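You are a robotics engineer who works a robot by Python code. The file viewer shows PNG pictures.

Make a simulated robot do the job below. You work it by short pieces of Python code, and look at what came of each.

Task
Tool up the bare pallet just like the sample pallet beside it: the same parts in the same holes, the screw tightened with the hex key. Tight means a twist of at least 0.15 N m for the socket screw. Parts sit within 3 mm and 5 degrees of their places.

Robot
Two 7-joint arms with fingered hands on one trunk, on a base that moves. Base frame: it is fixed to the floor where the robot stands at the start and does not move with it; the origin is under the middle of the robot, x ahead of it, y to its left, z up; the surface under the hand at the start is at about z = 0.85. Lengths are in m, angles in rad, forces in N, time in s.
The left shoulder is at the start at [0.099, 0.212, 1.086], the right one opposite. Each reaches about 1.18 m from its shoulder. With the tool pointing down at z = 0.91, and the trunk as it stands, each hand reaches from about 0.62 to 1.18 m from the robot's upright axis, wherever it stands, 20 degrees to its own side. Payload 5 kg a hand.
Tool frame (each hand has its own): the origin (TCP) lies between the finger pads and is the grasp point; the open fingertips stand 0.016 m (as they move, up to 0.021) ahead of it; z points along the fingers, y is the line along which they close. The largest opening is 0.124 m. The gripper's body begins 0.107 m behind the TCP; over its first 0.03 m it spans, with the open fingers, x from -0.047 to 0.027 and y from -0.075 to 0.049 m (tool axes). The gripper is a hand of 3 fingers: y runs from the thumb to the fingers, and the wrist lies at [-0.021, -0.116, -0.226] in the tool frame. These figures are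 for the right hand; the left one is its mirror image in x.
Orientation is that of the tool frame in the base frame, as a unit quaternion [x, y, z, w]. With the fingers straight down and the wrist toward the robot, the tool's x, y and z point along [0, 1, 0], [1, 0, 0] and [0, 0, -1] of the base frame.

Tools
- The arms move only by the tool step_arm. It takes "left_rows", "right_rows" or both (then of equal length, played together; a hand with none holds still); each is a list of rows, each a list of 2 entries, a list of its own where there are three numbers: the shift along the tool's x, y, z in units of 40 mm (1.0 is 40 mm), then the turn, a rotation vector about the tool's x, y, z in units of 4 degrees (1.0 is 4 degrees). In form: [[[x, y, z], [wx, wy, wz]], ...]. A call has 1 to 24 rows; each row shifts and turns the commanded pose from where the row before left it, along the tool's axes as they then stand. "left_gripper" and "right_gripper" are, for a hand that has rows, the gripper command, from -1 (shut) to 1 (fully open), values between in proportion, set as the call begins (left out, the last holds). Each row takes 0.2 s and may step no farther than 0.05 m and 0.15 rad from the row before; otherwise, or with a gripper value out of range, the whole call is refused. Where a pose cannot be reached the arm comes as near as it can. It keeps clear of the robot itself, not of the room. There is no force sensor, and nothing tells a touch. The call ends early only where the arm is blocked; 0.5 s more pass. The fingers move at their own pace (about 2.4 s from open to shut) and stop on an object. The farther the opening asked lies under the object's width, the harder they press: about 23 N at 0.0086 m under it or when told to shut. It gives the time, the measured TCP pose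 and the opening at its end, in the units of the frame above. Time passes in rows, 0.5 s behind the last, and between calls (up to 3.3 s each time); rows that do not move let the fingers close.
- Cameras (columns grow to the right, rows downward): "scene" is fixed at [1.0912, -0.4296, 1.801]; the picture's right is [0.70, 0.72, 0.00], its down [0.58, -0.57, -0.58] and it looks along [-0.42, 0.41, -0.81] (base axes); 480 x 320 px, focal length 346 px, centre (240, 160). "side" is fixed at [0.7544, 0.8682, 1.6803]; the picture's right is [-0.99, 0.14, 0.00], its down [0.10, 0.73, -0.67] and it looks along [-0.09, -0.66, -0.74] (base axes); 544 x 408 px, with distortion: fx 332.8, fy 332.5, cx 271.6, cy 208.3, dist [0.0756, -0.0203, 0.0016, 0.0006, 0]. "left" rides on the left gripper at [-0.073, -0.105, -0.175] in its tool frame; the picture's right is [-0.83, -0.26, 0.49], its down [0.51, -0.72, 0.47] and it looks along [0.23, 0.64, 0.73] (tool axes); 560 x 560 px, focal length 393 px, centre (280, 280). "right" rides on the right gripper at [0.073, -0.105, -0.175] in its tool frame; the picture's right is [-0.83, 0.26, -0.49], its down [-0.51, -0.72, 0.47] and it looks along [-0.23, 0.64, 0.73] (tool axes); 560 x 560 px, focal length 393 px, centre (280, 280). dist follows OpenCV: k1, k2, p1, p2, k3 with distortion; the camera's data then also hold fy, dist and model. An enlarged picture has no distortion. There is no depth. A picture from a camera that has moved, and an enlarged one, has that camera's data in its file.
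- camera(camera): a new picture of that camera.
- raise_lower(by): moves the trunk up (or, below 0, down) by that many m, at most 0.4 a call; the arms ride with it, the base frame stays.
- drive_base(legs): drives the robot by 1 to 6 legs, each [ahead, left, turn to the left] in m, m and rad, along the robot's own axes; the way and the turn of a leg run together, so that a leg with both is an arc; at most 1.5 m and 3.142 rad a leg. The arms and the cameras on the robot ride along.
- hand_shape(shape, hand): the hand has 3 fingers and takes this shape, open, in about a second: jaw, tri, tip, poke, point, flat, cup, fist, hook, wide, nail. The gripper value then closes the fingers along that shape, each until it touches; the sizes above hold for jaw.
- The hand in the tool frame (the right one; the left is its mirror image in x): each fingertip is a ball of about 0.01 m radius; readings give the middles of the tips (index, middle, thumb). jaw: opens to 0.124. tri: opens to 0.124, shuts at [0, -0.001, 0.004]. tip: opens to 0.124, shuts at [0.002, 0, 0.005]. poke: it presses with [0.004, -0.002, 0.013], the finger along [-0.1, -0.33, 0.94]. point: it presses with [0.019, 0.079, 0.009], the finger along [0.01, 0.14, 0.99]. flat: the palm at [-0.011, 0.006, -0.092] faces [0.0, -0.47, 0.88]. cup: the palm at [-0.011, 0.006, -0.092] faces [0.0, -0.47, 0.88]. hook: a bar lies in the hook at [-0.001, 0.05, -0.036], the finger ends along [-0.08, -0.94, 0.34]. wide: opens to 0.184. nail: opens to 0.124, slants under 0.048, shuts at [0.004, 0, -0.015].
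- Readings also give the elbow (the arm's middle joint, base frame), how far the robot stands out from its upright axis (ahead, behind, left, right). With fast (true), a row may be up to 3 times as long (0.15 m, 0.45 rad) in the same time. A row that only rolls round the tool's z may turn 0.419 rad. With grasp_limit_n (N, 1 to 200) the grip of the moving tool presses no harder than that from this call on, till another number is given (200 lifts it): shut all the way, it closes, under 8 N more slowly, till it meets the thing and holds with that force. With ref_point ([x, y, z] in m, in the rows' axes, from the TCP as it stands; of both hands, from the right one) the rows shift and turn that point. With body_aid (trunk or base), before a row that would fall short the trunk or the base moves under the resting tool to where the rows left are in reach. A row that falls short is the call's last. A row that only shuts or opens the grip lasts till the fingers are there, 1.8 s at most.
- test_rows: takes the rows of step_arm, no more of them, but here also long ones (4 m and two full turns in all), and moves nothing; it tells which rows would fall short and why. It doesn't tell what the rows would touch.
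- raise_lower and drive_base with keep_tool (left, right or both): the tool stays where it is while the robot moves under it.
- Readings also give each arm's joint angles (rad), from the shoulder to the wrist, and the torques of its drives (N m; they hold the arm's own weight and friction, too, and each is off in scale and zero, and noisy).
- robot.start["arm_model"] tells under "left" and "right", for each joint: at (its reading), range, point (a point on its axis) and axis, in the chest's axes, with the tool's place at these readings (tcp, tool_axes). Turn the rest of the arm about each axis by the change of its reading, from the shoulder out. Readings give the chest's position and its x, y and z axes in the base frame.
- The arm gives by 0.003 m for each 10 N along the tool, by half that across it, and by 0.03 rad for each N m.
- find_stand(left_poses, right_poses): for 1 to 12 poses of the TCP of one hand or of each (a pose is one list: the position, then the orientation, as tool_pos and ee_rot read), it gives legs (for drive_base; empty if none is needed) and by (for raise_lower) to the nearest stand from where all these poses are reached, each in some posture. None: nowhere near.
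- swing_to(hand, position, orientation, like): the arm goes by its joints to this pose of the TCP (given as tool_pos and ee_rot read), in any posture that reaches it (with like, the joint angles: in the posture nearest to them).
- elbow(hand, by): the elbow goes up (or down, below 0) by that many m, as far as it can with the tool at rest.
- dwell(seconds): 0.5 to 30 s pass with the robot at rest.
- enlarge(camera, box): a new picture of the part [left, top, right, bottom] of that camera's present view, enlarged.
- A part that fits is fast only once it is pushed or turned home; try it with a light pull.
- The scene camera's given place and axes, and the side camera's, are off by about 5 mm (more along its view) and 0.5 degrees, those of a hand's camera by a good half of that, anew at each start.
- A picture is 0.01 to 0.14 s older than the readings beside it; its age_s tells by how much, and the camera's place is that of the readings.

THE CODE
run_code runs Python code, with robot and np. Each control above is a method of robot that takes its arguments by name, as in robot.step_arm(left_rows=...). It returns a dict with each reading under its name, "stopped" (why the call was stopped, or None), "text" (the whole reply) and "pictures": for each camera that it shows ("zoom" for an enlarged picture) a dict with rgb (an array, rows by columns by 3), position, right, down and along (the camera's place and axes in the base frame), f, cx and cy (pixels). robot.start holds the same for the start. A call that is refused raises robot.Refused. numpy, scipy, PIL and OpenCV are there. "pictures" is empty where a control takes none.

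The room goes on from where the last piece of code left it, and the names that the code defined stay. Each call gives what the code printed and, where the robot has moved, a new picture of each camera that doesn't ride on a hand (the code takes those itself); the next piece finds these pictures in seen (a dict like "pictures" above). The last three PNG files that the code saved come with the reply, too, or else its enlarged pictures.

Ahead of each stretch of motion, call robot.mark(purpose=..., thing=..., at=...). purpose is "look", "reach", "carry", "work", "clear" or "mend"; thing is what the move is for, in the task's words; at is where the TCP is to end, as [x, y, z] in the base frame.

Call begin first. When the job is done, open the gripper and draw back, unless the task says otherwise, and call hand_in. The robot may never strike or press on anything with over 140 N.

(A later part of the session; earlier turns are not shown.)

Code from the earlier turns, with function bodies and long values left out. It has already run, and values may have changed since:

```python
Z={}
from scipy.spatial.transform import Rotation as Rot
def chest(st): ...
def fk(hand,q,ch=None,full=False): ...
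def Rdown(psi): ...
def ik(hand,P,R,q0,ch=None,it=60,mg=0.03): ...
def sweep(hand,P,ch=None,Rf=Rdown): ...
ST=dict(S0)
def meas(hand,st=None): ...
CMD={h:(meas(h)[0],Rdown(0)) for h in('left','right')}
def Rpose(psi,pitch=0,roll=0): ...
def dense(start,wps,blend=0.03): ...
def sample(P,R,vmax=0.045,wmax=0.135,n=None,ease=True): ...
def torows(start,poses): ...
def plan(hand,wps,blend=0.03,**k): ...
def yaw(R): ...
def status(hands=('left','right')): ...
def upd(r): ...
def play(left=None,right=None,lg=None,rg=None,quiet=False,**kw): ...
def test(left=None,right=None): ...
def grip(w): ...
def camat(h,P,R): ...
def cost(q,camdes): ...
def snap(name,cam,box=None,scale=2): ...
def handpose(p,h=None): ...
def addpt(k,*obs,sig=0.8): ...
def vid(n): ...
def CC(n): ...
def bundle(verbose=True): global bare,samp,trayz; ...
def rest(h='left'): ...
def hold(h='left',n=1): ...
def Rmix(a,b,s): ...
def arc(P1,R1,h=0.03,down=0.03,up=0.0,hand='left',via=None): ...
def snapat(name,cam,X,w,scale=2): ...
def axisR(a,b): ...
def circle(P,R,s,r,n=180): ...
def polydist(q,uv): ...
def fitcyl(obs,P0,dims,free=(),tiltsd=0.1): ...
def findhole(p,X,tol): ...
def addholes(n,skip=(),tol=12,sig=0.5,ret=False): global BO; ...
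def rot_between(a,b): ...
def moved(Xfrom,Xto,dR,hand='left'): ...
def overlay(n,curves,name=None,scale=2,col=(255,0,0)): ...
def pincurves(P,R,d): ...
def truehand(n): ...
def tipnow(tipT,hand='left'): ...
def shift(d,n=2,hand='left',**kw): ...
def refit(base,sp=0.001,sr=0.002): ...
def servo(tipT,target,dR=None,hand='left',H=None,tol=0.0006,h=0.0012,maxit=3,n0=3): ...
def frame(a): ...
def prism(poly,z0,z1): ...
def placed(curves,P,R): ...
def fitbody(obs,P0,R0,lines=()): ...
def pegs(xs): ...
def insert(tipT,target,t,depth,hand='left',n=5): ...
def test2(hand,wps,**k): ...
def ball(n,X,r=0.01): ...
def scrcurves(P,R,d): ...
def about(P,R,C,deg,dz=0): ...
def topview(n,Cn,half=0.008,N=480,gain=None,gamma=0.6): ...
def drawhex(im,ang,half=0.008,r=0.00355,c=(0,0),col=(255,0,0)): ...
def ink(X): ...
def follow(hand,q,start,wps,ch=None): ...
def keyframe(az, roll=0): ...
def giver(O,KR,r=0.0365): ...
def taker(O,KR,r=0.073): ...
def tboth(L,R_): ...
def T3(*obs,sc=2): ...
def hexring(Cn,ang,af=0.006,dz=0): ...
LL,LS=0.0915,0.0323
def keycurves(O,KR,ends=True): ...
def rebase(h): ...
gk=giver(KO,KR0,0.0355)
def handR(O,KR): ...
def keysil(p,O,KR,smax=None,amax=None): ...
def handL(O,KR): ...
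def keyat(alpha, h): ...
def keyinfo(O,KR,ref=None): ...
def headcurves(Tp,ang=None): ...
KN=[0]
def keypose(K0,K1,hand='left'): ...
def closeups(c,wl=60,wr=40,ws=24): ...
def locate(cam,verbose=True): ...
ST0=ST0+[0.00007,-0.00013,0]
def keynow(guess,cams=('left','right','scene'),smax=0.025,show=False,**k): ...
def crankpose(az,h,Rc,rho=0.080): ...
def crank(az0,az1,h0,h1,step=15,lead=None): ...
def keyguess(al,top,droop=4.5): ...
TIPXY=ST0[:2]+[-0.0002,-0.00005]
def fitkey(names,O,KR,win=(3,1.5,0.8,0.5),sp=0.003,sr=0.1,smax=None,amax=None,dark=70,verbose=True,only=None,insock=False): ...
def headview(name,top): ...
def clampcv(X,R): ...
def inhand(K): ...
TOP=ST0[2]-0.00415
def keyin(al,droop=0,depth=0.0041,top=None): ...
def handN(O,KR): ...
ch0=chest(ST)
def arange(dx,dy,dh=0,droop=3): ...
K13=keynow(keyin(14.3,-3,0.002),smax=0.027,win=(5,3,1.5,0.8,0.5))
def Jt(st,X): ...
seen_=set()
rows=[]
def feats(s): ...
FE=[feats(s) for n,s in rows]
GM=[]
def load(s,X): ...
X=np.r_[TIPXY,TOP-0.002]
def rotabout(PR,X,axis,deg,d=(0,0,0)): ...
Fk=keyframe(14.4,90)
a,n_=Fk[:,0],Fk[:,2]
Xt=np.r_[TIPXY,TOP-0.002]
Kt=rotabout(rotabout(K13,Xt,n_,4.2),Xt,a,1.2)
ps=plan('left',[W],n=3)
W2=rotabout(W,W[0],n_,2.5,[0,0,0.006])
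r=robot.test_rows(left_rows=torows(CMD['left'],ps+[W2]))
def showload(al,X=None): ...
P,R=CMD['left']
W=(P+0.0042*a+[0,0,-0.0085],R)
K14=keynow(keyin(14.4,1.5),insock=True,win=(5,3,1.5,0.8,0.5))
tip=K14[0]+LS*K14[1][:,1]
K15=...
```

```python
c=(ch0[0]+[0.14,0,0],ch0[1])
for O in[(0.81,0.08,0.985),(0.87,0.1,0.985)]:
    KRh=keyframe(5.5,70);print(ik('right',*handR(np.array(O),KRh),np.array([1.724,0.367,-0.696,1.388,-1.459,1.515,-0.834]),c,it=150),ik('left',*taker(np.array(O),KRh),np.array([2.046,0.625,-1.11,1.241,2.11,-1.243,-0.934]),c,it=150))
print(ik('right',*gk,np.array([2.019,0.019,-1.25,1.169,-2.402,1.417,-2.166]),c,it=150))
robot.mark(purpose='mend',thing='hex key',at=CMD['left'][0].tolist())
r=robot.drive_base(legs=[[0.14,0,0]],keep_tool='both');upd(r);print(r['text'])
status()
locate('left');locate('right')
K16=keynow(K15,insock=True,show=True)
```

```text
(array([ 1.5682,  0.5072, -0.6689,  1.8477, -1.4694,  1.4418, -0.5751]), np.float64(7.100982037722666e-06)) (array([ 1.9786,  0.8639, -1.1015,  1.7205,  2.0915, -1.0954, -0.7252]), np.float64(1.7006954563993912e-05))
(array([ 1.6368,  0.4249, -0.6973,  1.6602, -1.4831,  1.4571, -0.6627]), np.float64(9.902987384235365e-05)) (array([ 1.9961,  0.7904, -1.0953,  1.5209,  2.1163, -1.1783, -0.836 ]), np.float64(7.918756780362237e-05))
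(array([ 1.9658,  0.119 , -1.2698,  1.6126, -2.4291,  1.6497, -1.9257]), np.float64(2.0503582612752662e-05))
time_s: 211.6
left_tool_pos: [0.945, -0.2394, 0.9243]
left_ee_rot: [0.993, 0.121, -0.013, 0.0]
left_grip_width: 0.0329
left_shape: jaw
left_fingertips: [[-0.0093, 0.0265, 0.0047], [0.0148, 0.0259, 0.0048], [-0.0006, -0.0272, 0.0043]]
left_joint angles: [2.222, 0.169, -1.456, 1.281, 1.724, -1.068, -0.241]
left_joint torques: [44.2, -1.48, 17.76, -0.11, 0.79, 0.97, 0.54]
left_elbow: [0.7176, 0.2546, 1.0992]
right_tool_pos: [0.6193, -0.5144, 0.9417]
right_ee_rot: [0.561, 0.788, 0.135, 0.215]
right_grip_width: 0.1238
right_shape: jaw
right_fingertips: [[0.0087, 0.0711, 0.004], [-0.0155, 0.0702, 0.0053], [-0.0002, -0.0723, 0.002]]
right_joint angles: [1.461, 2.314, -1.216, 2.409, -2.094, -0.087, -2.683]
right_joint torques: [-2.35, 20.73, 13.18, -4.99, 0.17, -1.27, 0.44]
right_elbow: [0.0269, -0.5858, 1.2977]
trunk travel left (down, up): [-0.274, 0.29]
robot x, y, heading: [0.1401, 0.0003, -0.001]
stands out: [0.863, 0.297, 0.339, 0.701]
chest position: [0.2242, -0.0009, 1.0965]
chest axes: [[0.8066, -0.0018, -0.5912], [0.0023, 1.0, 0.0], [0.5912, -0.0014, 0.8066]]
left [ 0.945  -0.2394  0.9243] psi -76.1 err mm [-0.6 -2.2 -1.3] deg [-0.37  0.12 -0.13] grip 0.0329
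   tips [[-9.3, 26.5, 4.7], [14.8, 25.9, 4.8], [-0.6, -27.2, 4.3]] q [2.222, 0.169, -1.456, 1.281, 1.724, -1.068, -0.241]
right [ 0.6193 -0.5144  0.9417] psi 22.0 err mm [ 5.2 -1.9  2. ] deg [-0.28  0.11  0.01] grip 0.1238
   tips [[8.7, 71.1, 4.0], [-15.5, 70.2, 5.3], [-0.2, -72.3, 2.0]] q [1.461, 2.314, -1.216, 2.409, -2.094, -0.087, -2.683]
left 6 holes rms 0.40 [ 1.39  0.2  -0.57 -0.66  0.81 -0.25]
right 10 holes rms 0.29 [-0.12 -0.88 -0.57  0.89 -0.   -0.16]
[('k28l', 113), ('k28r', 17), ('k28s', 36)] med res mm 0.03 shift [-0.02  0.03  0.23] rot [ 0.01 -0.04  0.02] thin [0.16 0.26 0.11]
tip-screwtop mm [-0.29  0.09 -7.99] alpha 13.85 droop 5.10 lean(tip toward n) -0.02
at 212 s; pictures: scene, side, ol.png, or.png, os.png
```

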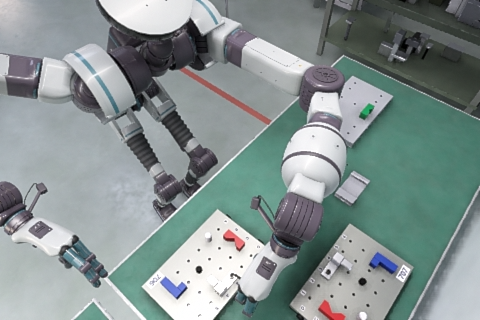

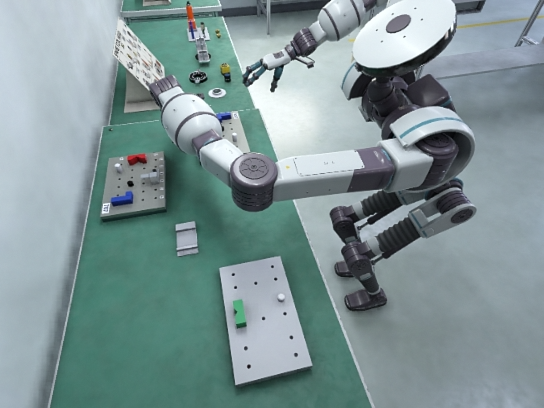

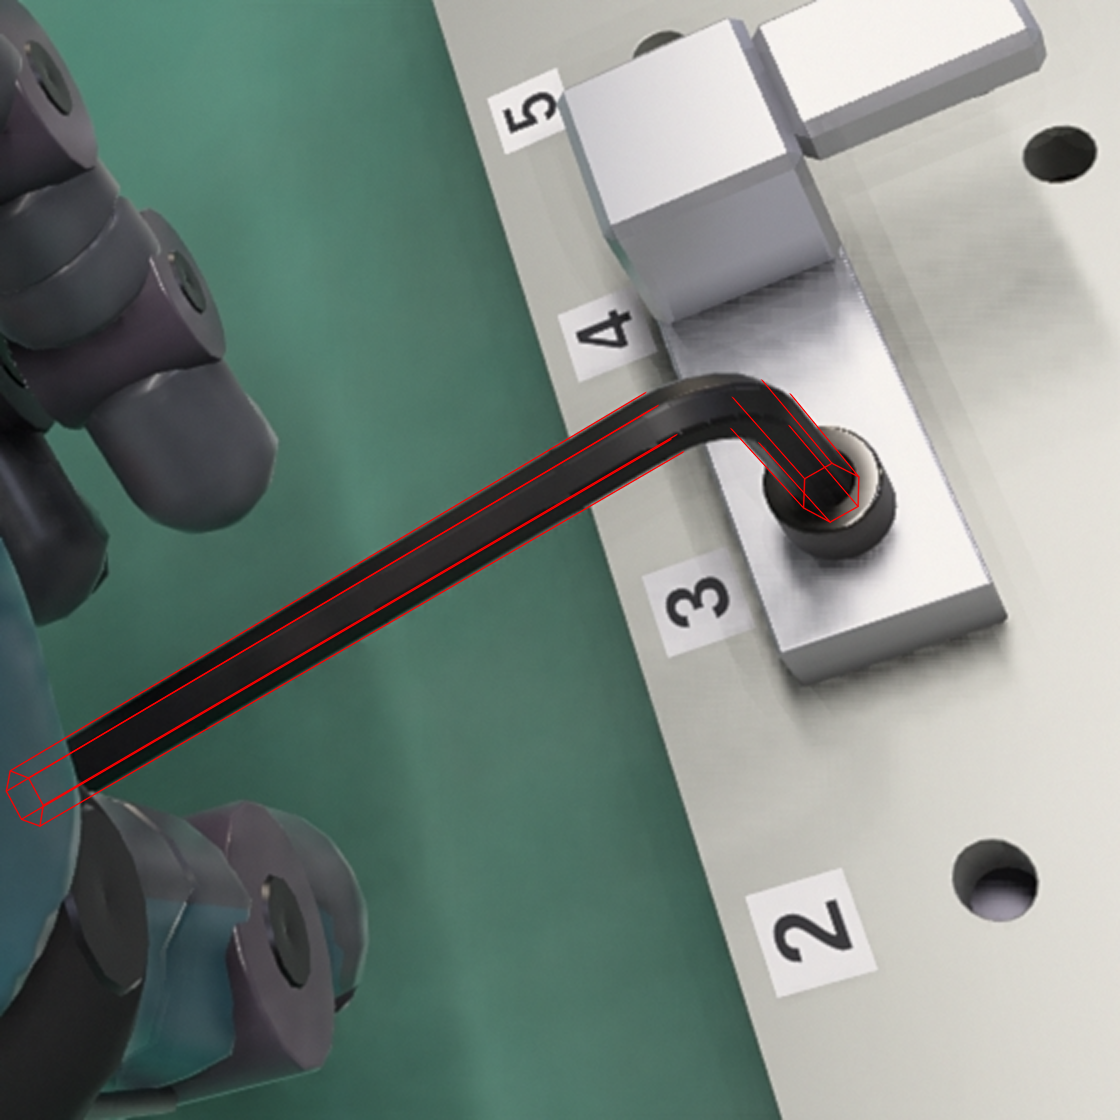

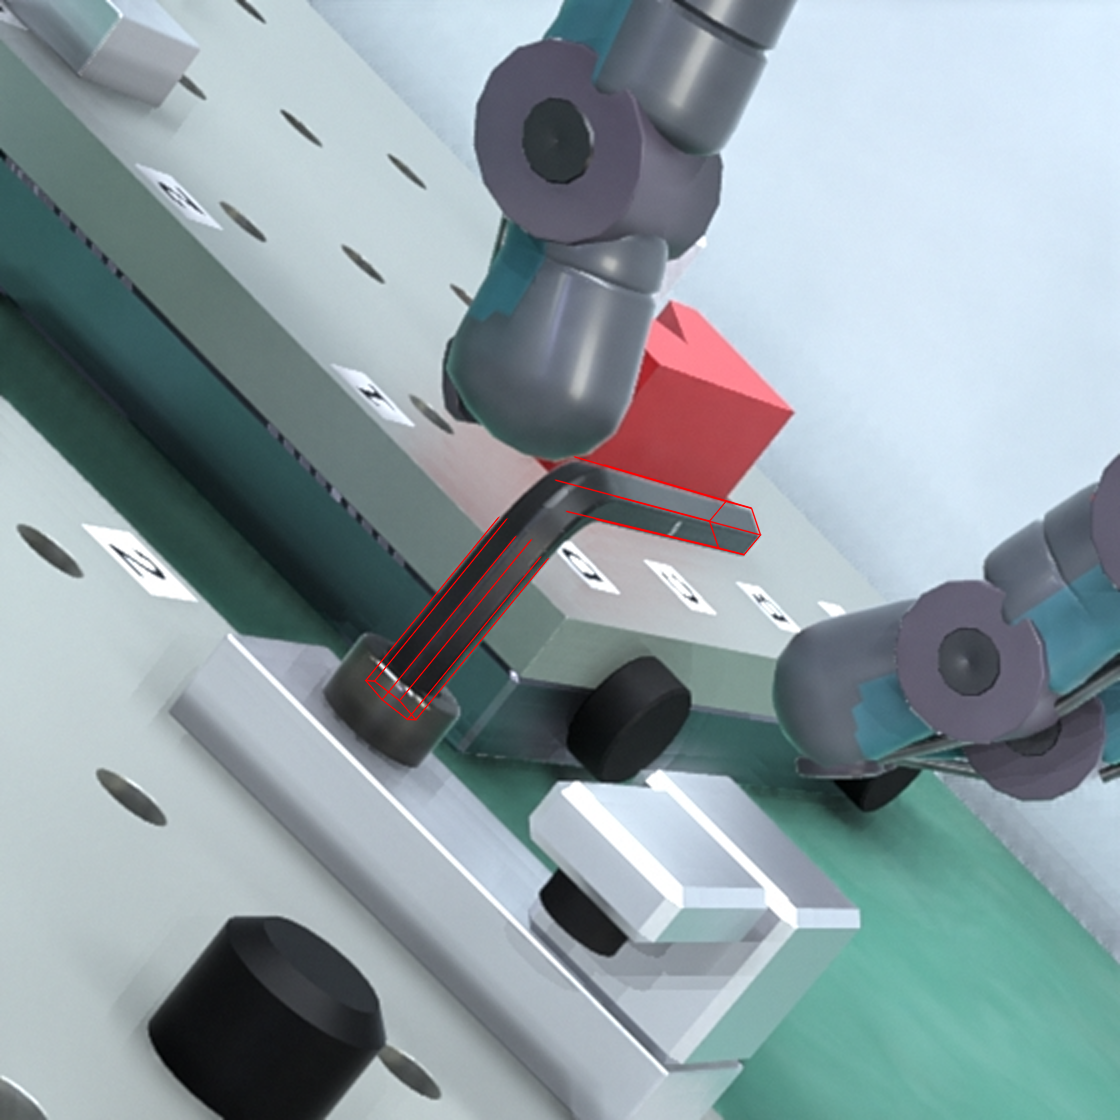

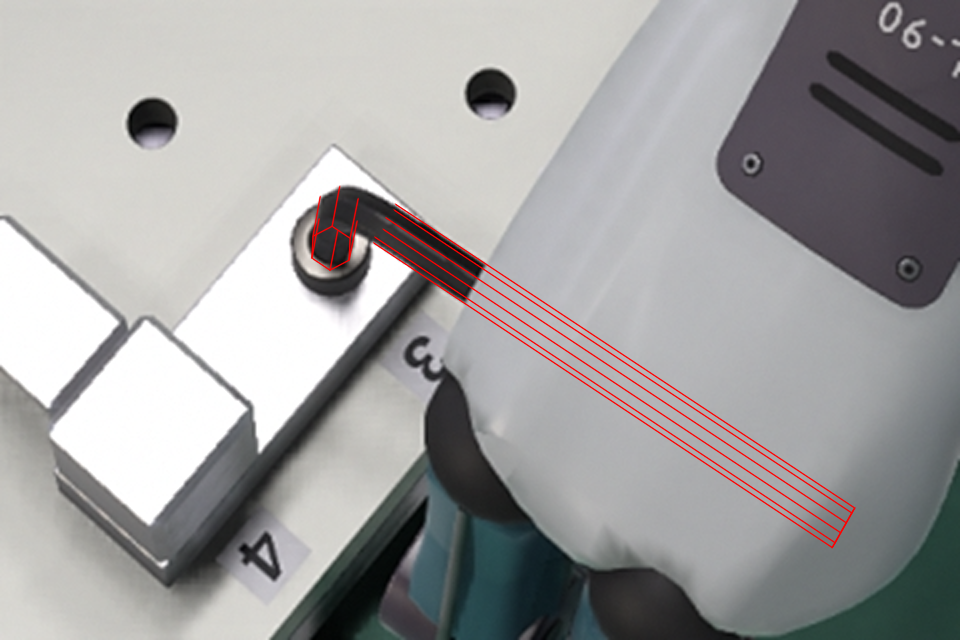

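```python
H=truehand(locate('left',False));P1,R1=meas('left');P2,R2=rest('left')
CMD['left']=((H[0]*2+P1+P2)/4,Rmix(H[1],R1,.5))
KinN=(np.array([-0.0715,-0.003,0.0044]),np.array([[1.,0,0],[0,0,-1],[0,1,0]]))
W=handN(*K16);print((W[0]-CMD['left'][0])*1000)
robot.mark(purpose='reach',thing='hex key',at=W[0].tolist())
play(left=plan('left',[W],n=4),lg=grip(0.016),quiet=True)
K17=keynow(K16,insock=True);k=inhand(K17)
mid=k[0]+k[1][:,0]*0.0715;print('key at grip',mid*1000)
```

```text
[ 2.418   1.6165 -0.5807]
[('k29l', 103), ('k29r', 29), ('k29s', 50)] med res mm 0.04 shift [-0.05 -0.05 -0.3 ] rot [ 0.17 -0.18  0.18] thin [0.15 0.17 0.11]
tip-screwtop mm [-0.24  0.13 -8.3 ] alpha 14.04 droop 4.89 lean(tip toward n) 0.10
corner in hand [-71.3  -2.8   4.5] rot [-0.   0.1 -0.3] hand-cmd [-0.3 -0.1 -0.1]
key at grip [ 0.2355 -3.2367  4.3338]
at 215 s; pictures: scene, side, 1370_zoom.png, 1371_zoom.png, 1372_zoom.png
```

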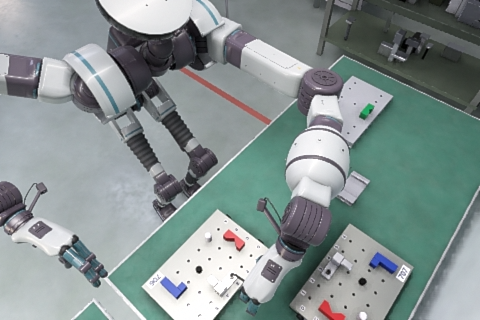

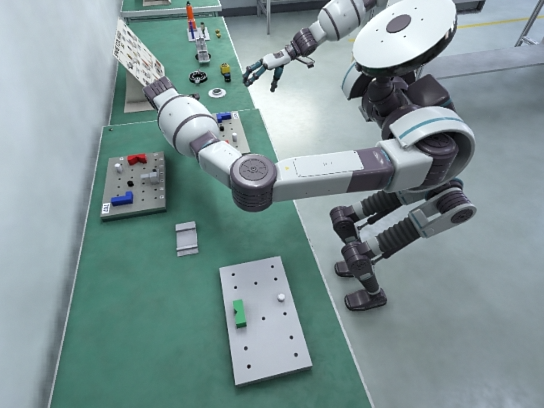

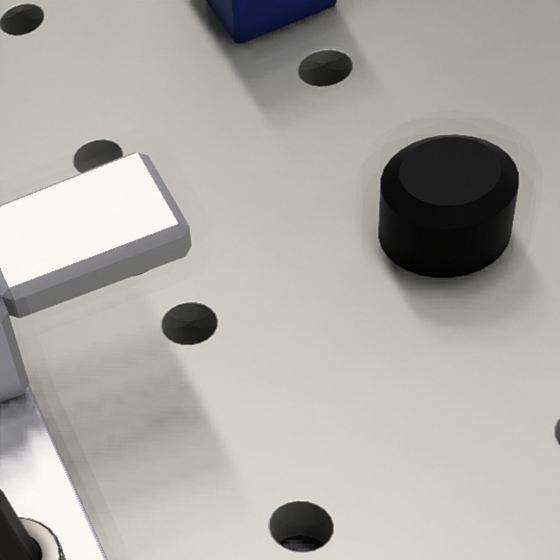

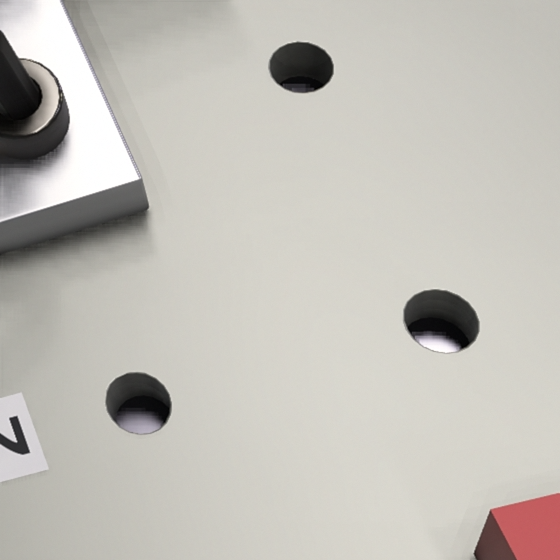

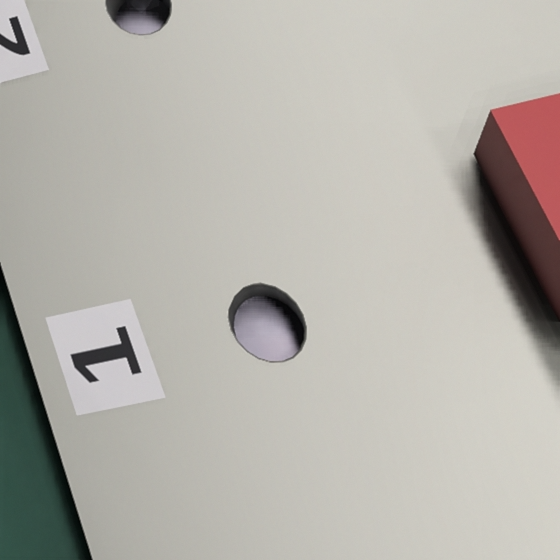

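```python
showload(14)
play(left=hold('left',1),lg=-1,grasp_limit_n=20);showload(14)
K18=keynow(K17,insock=True);KinL=inhand(K18)
for c in 'lr':overlay('k%d%s'%(KN[0],c),keycurves(*K18),name='o'+c)
```

```text
force a,up,n [ 0.1 -0.6 -0.3] res [-0.79  0.52 -0.14  1.17 -0.08  0.09 -0.05]
left [ 0.9462 -0.2397  0.9249] psi -76.2 err mm [-1.7 -0.8  0.9] deg [ 0.17  0.11 -0.07] grip 0.0028
   tips [[-9.2, 8.8, 5.7], [16.2, 8.3, 4.8], [0.3, -11.7, 2.7]] q [2.204, 0.157, -1.431, 1.23, 1.775, -1.103, -0.272]
force a,up,n [-0.2 -1.  -1.1] res [-0.25 -1.36 -0.11 -0.13 -0.12  0.15  0.02]
[('k30l', 87), ('k30r', 28), ('k30s', 48)] med res mm 0.04 shift [-0.13 -1.02  0.33] rot [ 1.77 -0.04 -0.15] thin [0.16 0.23 0.12]
tip-screwtop mm [-0.34  0.11 -7.98] alpha 14.03 droop 4.42 lean(tip toward n) 1.80
corner in hand [-71.5  -1.8   4.2] rot [ 1.7  0.6 -0.4] hand-cmd [-0.4 -0.1 -0.1]
at 217 s; pictures: scene, side, ol.png, or.png
```

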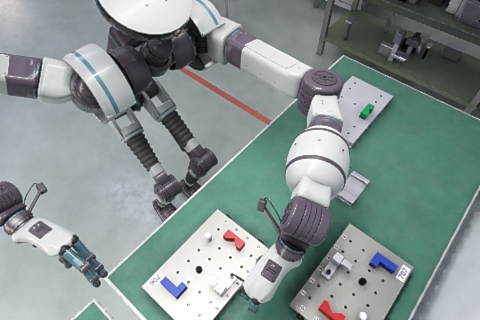

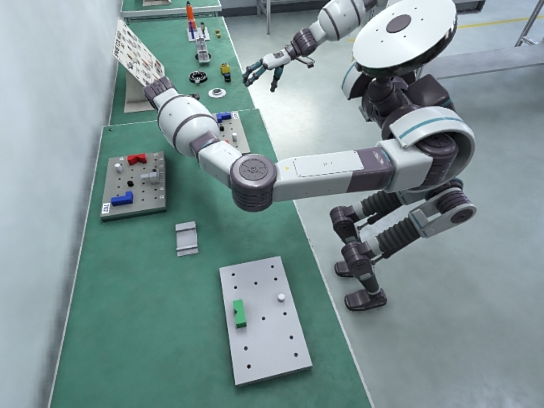

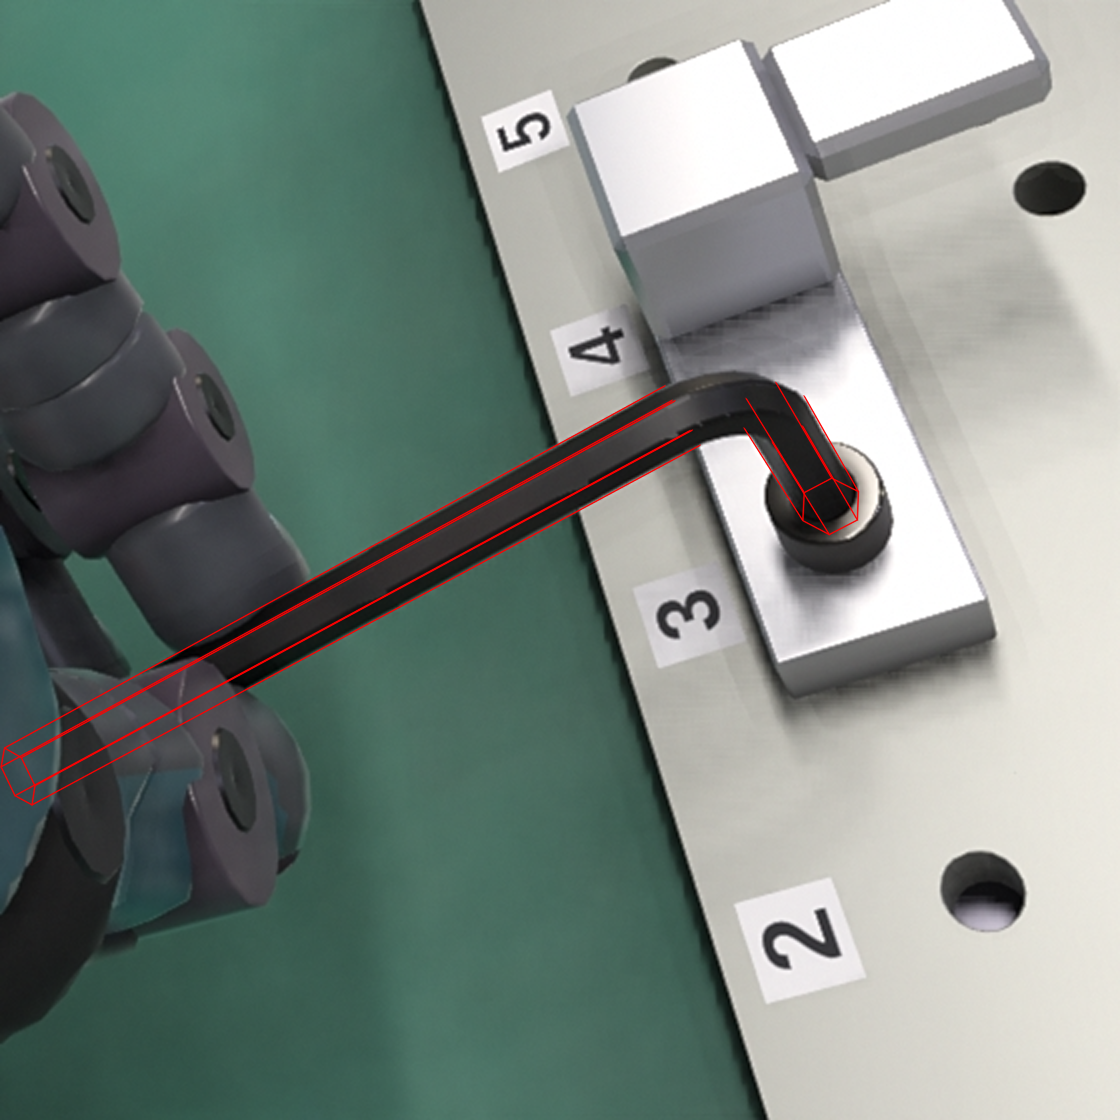

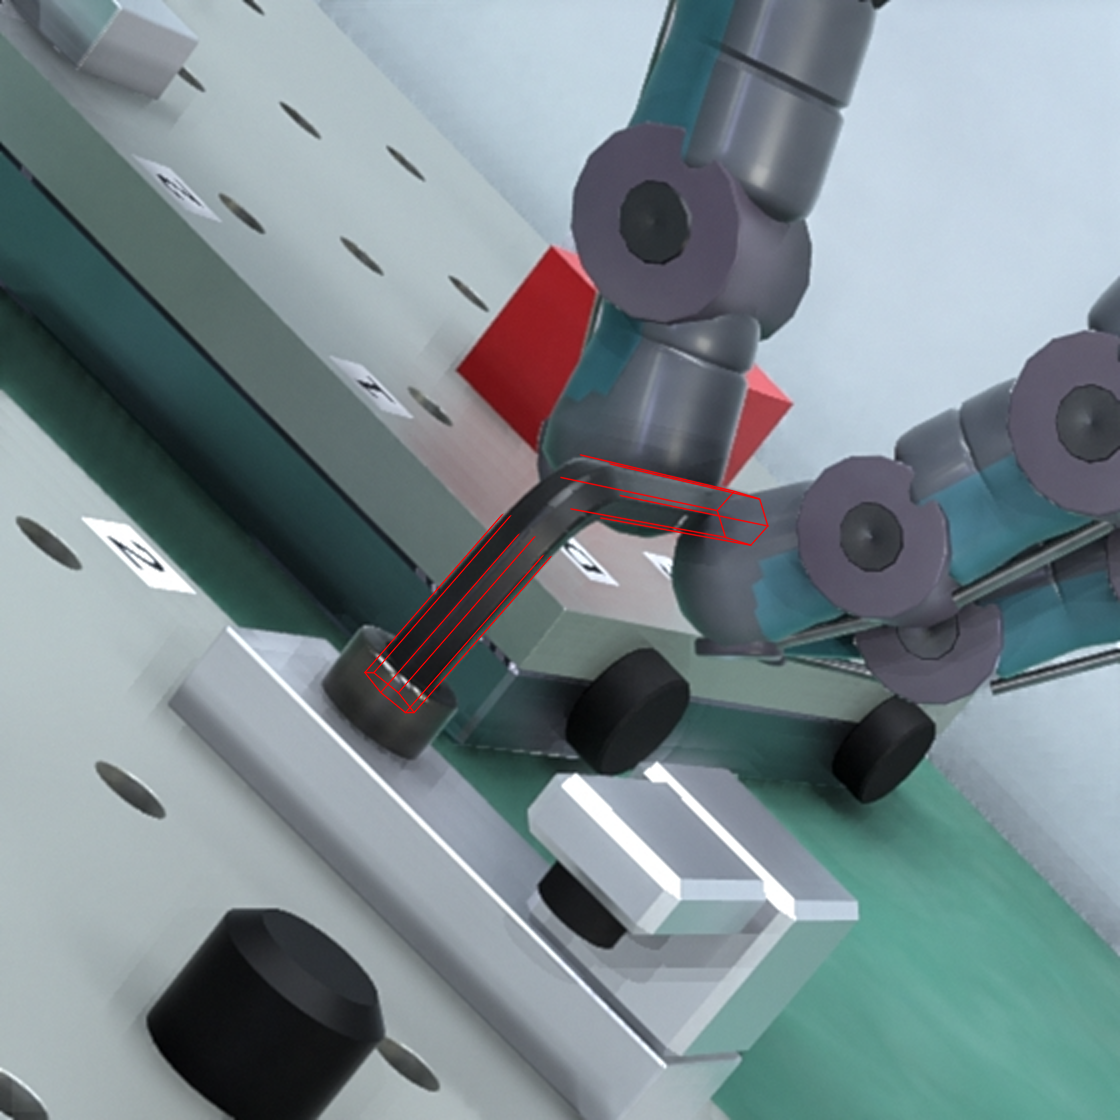

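```python
Fk=keyframe(14,90);a,n_=Fk[:,0],Fk[:,2];P,R=CMD['left'];up=np.array([0,0,1.])
robot.mark(purpose='work',thing='hex key',at=(P+0.012*up).tolist())
play(left=[(P+0.0005*n_-0.0005*a+0.0013*up,R),(P+0.0008*n_-0.0010*a+0.0035*up,R),(P+0.0008*n_-0.0011*a+0.005*up,R)],quiet=True);showload(14)
K19=keynow(keyin(14,3,0.002),smax=0.027,win=(5,3,1.5,0.8,0.5));KinL=inhand(K19)
for c in 'lr':overlay('k%d%s'%(KN[0],c),keycurves(*K19),name='o'+c)
```

```text
force a,up,n [-0.3  0.2  0.4] res [-0.45  0.06  0.31 -0.52  0.03 -0.18  0.15]
[('k31l', 90), ('k31r', 48), ('k31s', 14)] med res mm 0.06 shift [ 1.35 -3.02  3.23] rot [4.16 4.17 1.01] thin [0.12 0.35 0.11]
tip-screwtop mm [-1.2  -0.79 -2.66] alpha 15.41 droop 5.98 lean(tip toward n) 5.09
corner in hand [-71.    2.    4.9] rot [ 4.8 -1.1 -1.7] hand-cmd [-0.   0.6  0.9]
at 218 s; pictures: scene, side, ol.png, or.png
```

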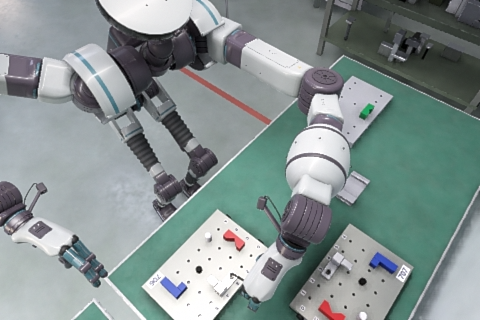

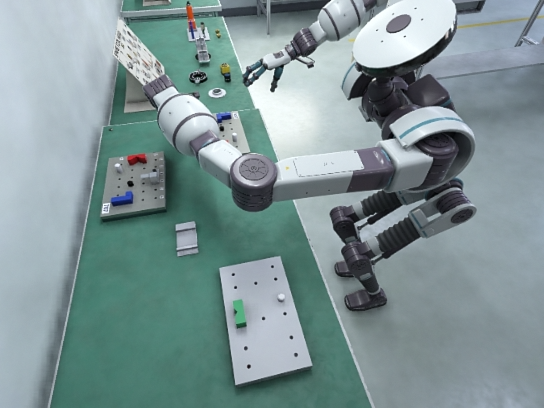

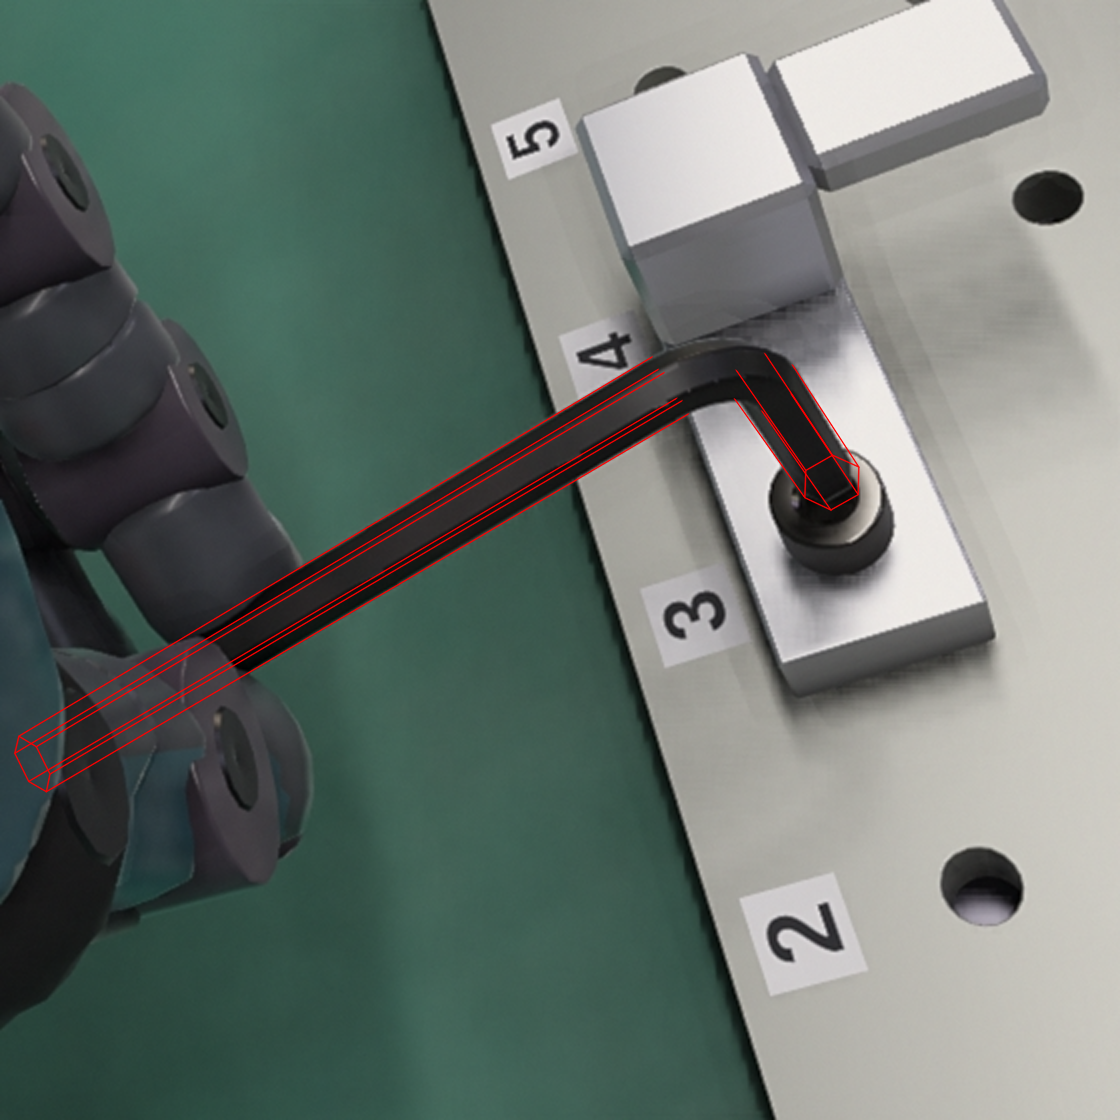

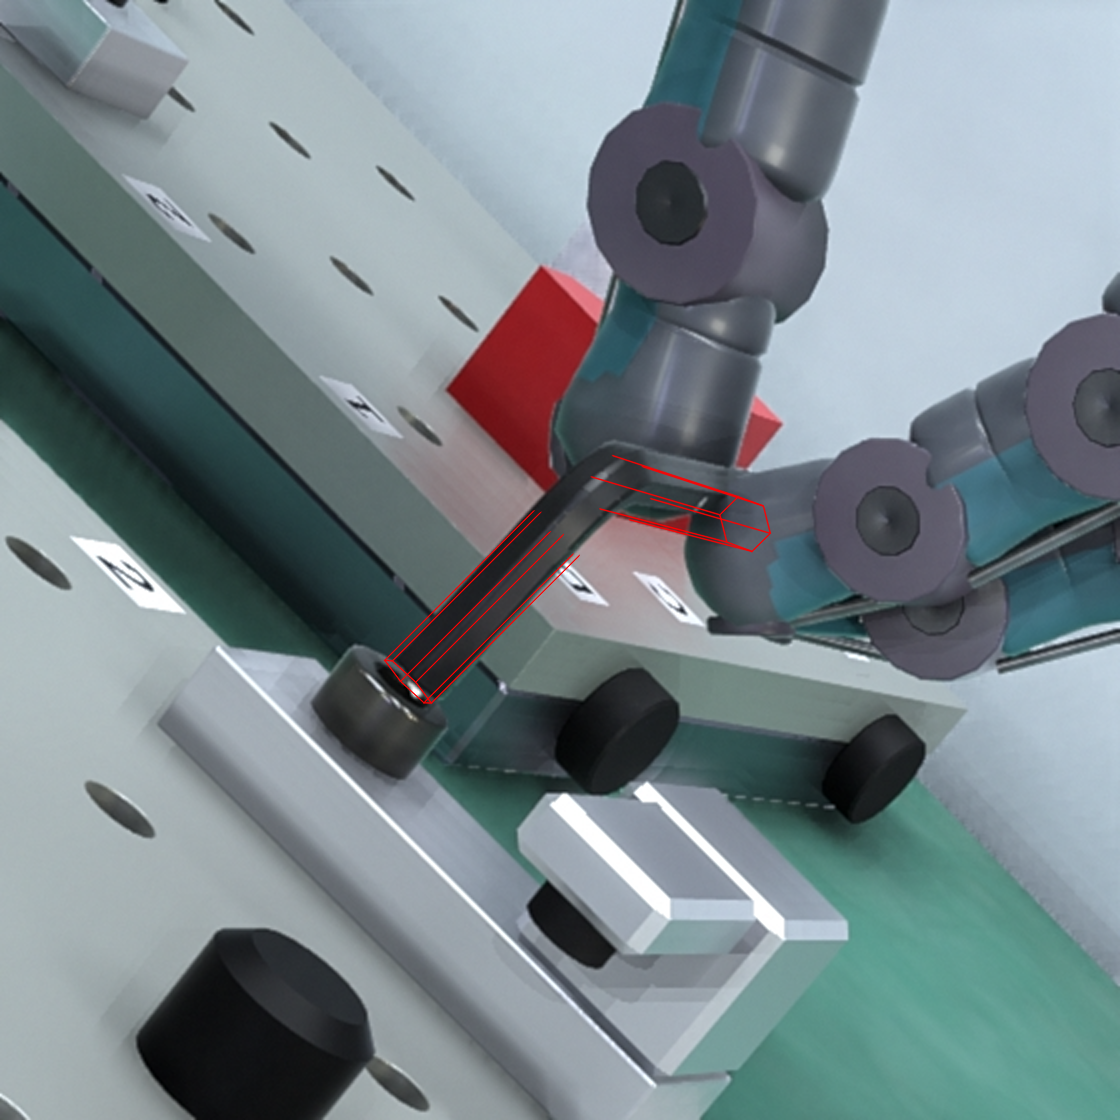

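```python
Kc=(K19[0]+[0,0,0.0005],Rot.from_rotvec(K19[1][:,2]*np.radians(-0.8)).as_matrix()@K19[1])
n=19;v=np.ones(n);v[0]=.05;v[1]=.5;v[-2]=.65;v[-1]=.25;us=np.cumsum(v)/v.sum();ps=[]
for i,u in enumerate(us):
    al=15.4+(133.8-15.4)*u;w=max(0,1-3*u);O,KR=keyin(al,5.2*w,-0.007+0.002*u*u if i else -0.005)
    Kk=rotabout((O,KR),O+LS*KR[:,1],KR[:,0],5.1*w)
    ps.append(keypose(Kc,Kk))
print(((ps[0][0]-CMD['left'][0])*1000).round(1),max(Rot.from_matrix(a_[1].T@b[1]).magnitude() for a_,b in zip(ps,[CMD['left']]+ps[:-1])))
r=robot.test_rows(left_rows=torows(CMD['left'],ps));print(r['text'].split('\n')[0])
if r['text'].startswith('every'):
    robot.mark(purpose='carry',thing='hex key',at=(ps[-1][0]-[0,0,0.009]).tolist())
    play(left=ps)
    K20=keynow(keyin(133.8,0,-0.005),smax=None,win=(5,3,1.5,0.8,0.5));KinL=inhand(K20)
    SC=np.r_[ST0[:2],TOP];closeups(SC)
    for n in('zl','zr','zs'):overlay(n,keycurves(*K20)+headcurves(SC,13.9),name='o'+n)
```

```text
[0.4 1.2 3.1] 0.1289048552682961
every row is in reach
left [ 0.8242 -0.2028  0.9394] psi 42.6 err mm [-1.8 -0.2  0.6] deg [-0.16  0.05  0.23] grip 0.0021
   tips [[-7.1, 10.2, 4.5], [15.8, 7.8, 4.7], [-0.5, -10.5, 2.1]] q [2.492, -0.031, -1.721, 1.632, 1.337, -1.92, 2.311]
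[('k32l', 98), ('k32r', 96), ('k32s', 91)] med res mm 0.08 shift [-1.3   2.85 -0.58] rot [ 2.58 -0.91  2.99] thin [0.24 0.15 0.12]
tip-screwtop mm [-1.02  4.27  0.31] alpha 136.82 droop -1.17 lean(tip toward n) -2.47
corner in hand [-71.    3.3   5. ] rot [ 2.4  1.1 -4.4] hand-cmd [-2.9  1.3  0.7]
at 222 s; pictures: scene, side, ozl.png, ozr.png, ozs.png
```

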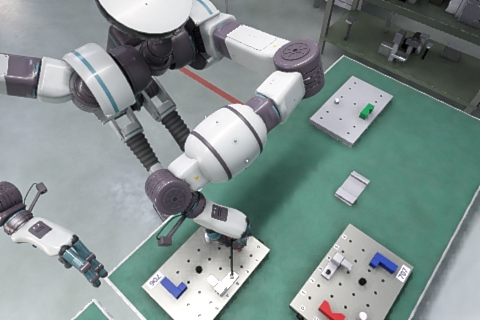

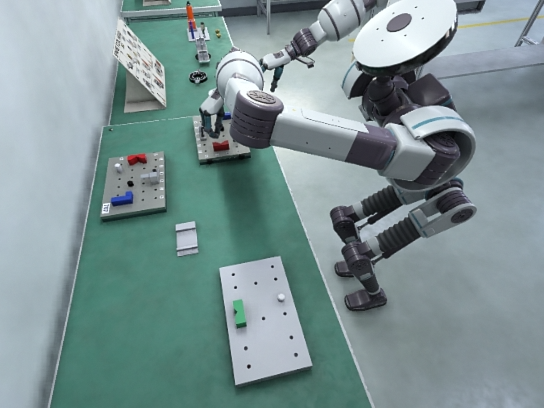

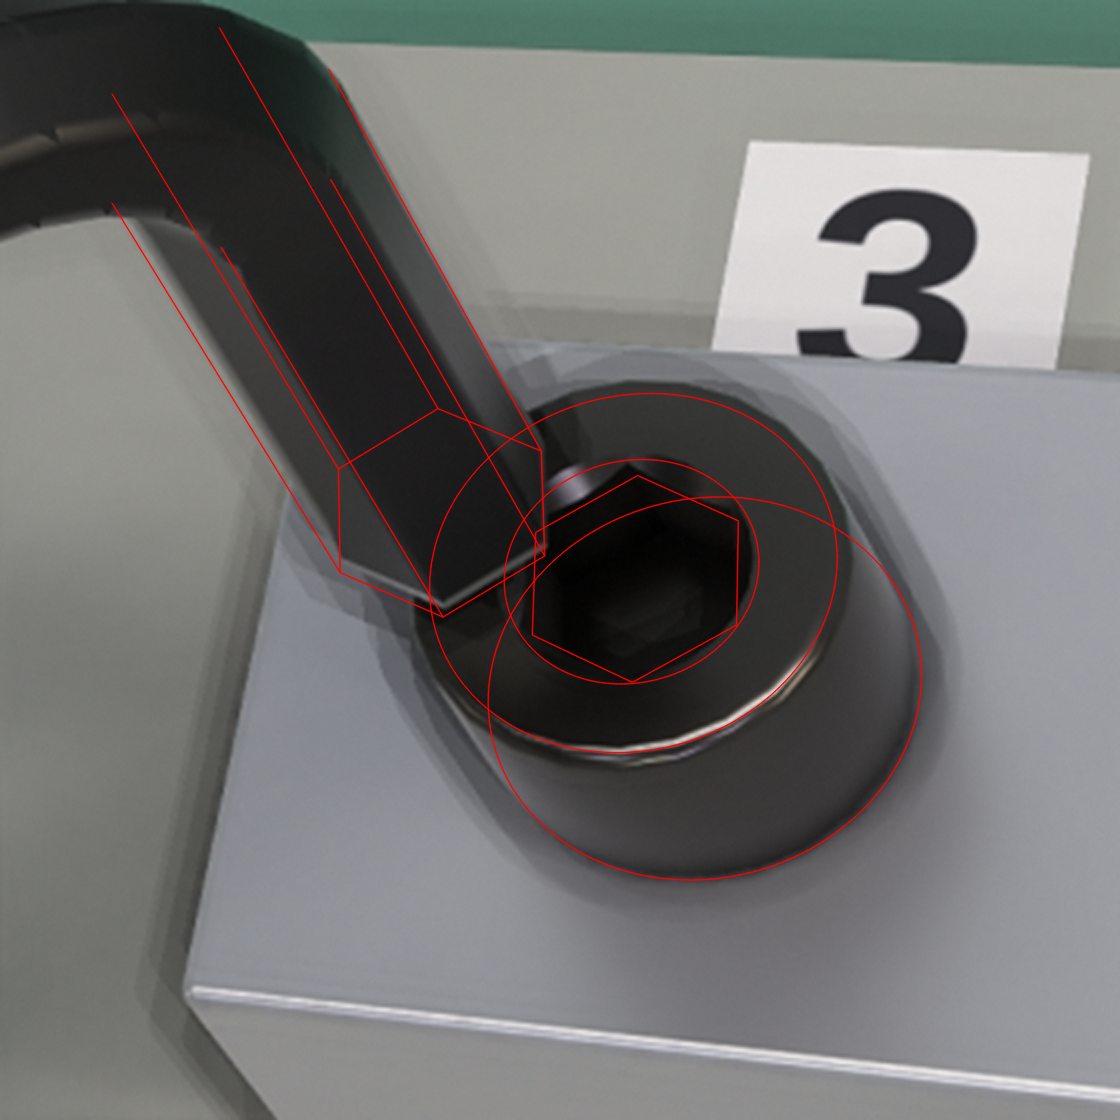

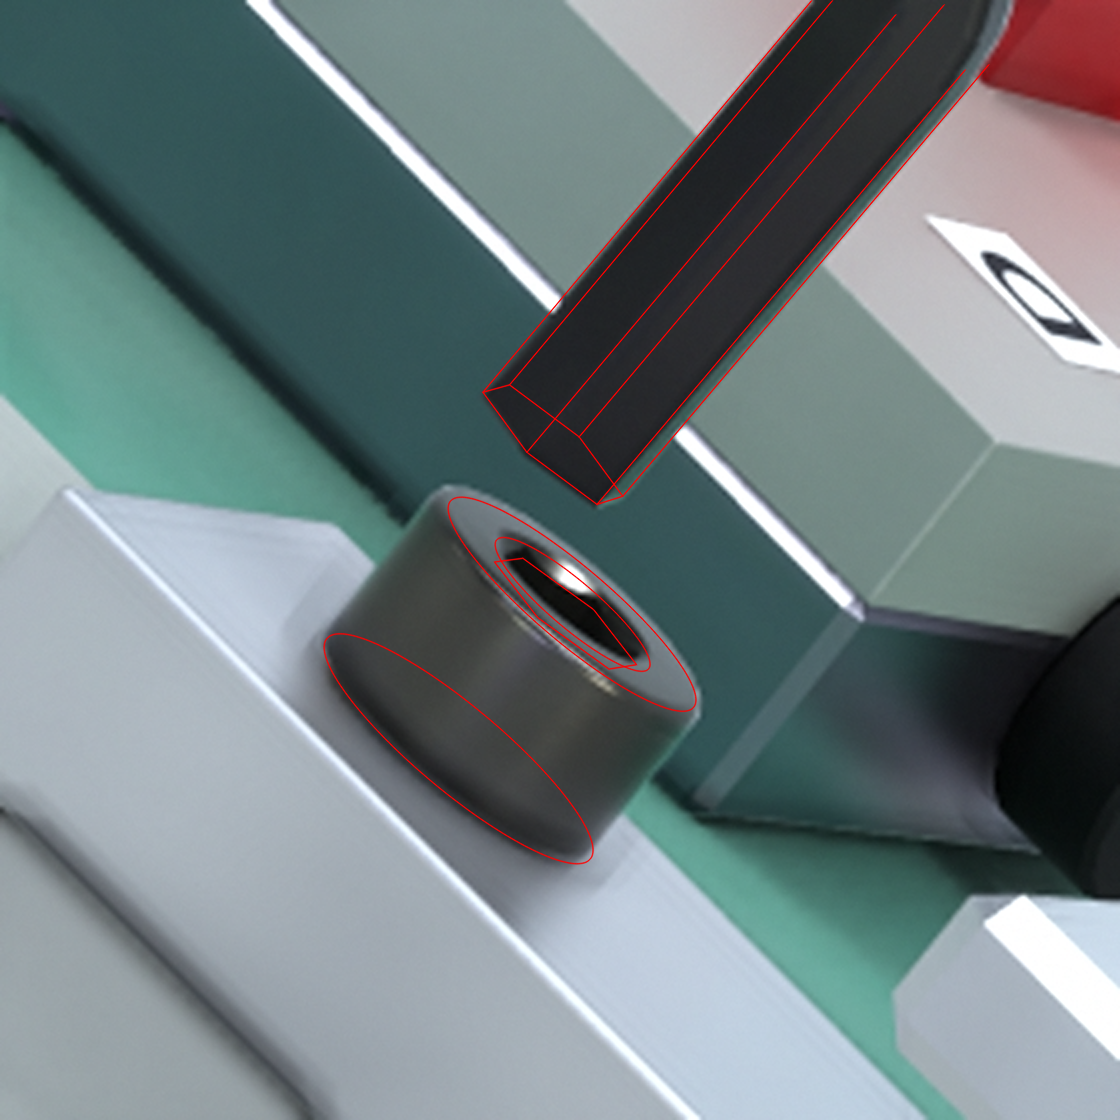

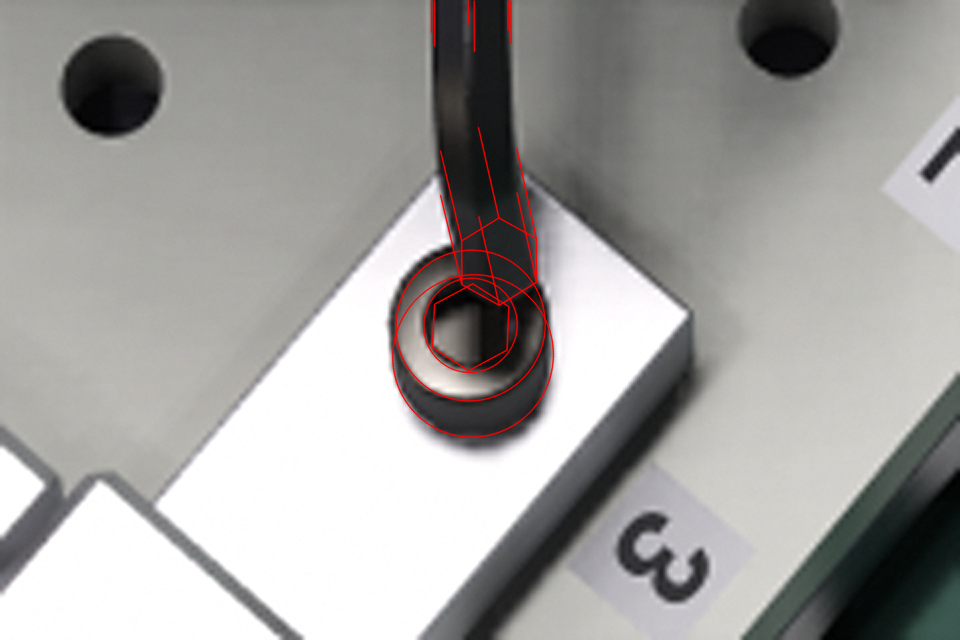

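```python
W=keypose(K20,keyin(133.6,0,-0.0015))
play(left=plan('left',[W],n=3),quiet=True)
K21=keynow(keyin(133.6,0,-0.0015),smax=None);KinL=inhand(K21)
closeups(SC)
for n in('zl','zr','zs'):overlay(n,keycurves(*K21)+headcurves(SC,13.9),name='o'+n)
```

```text
[('k33l', 91), ('k33r', 93), ('k33s', 94)] med res mm 0.06 shift [ 0.25 -0.17  0.79] rot [-0.63  0.46 -0.17] thin [0.38 0.16 0.07]
tip-screwtop mm [-0.21 -0.57 -1.85] alpha 133.43 droop 0.14 lean(tip toward n) 0.77
corner in hand [-70.8   3.    4.7] rot [ 3.2  0.8 -4.2] hand-cmd [-2.2  1.4  1.4]
at 223 s; pictures: scene, side, ozl.png, ozr.png, ozs.png
```

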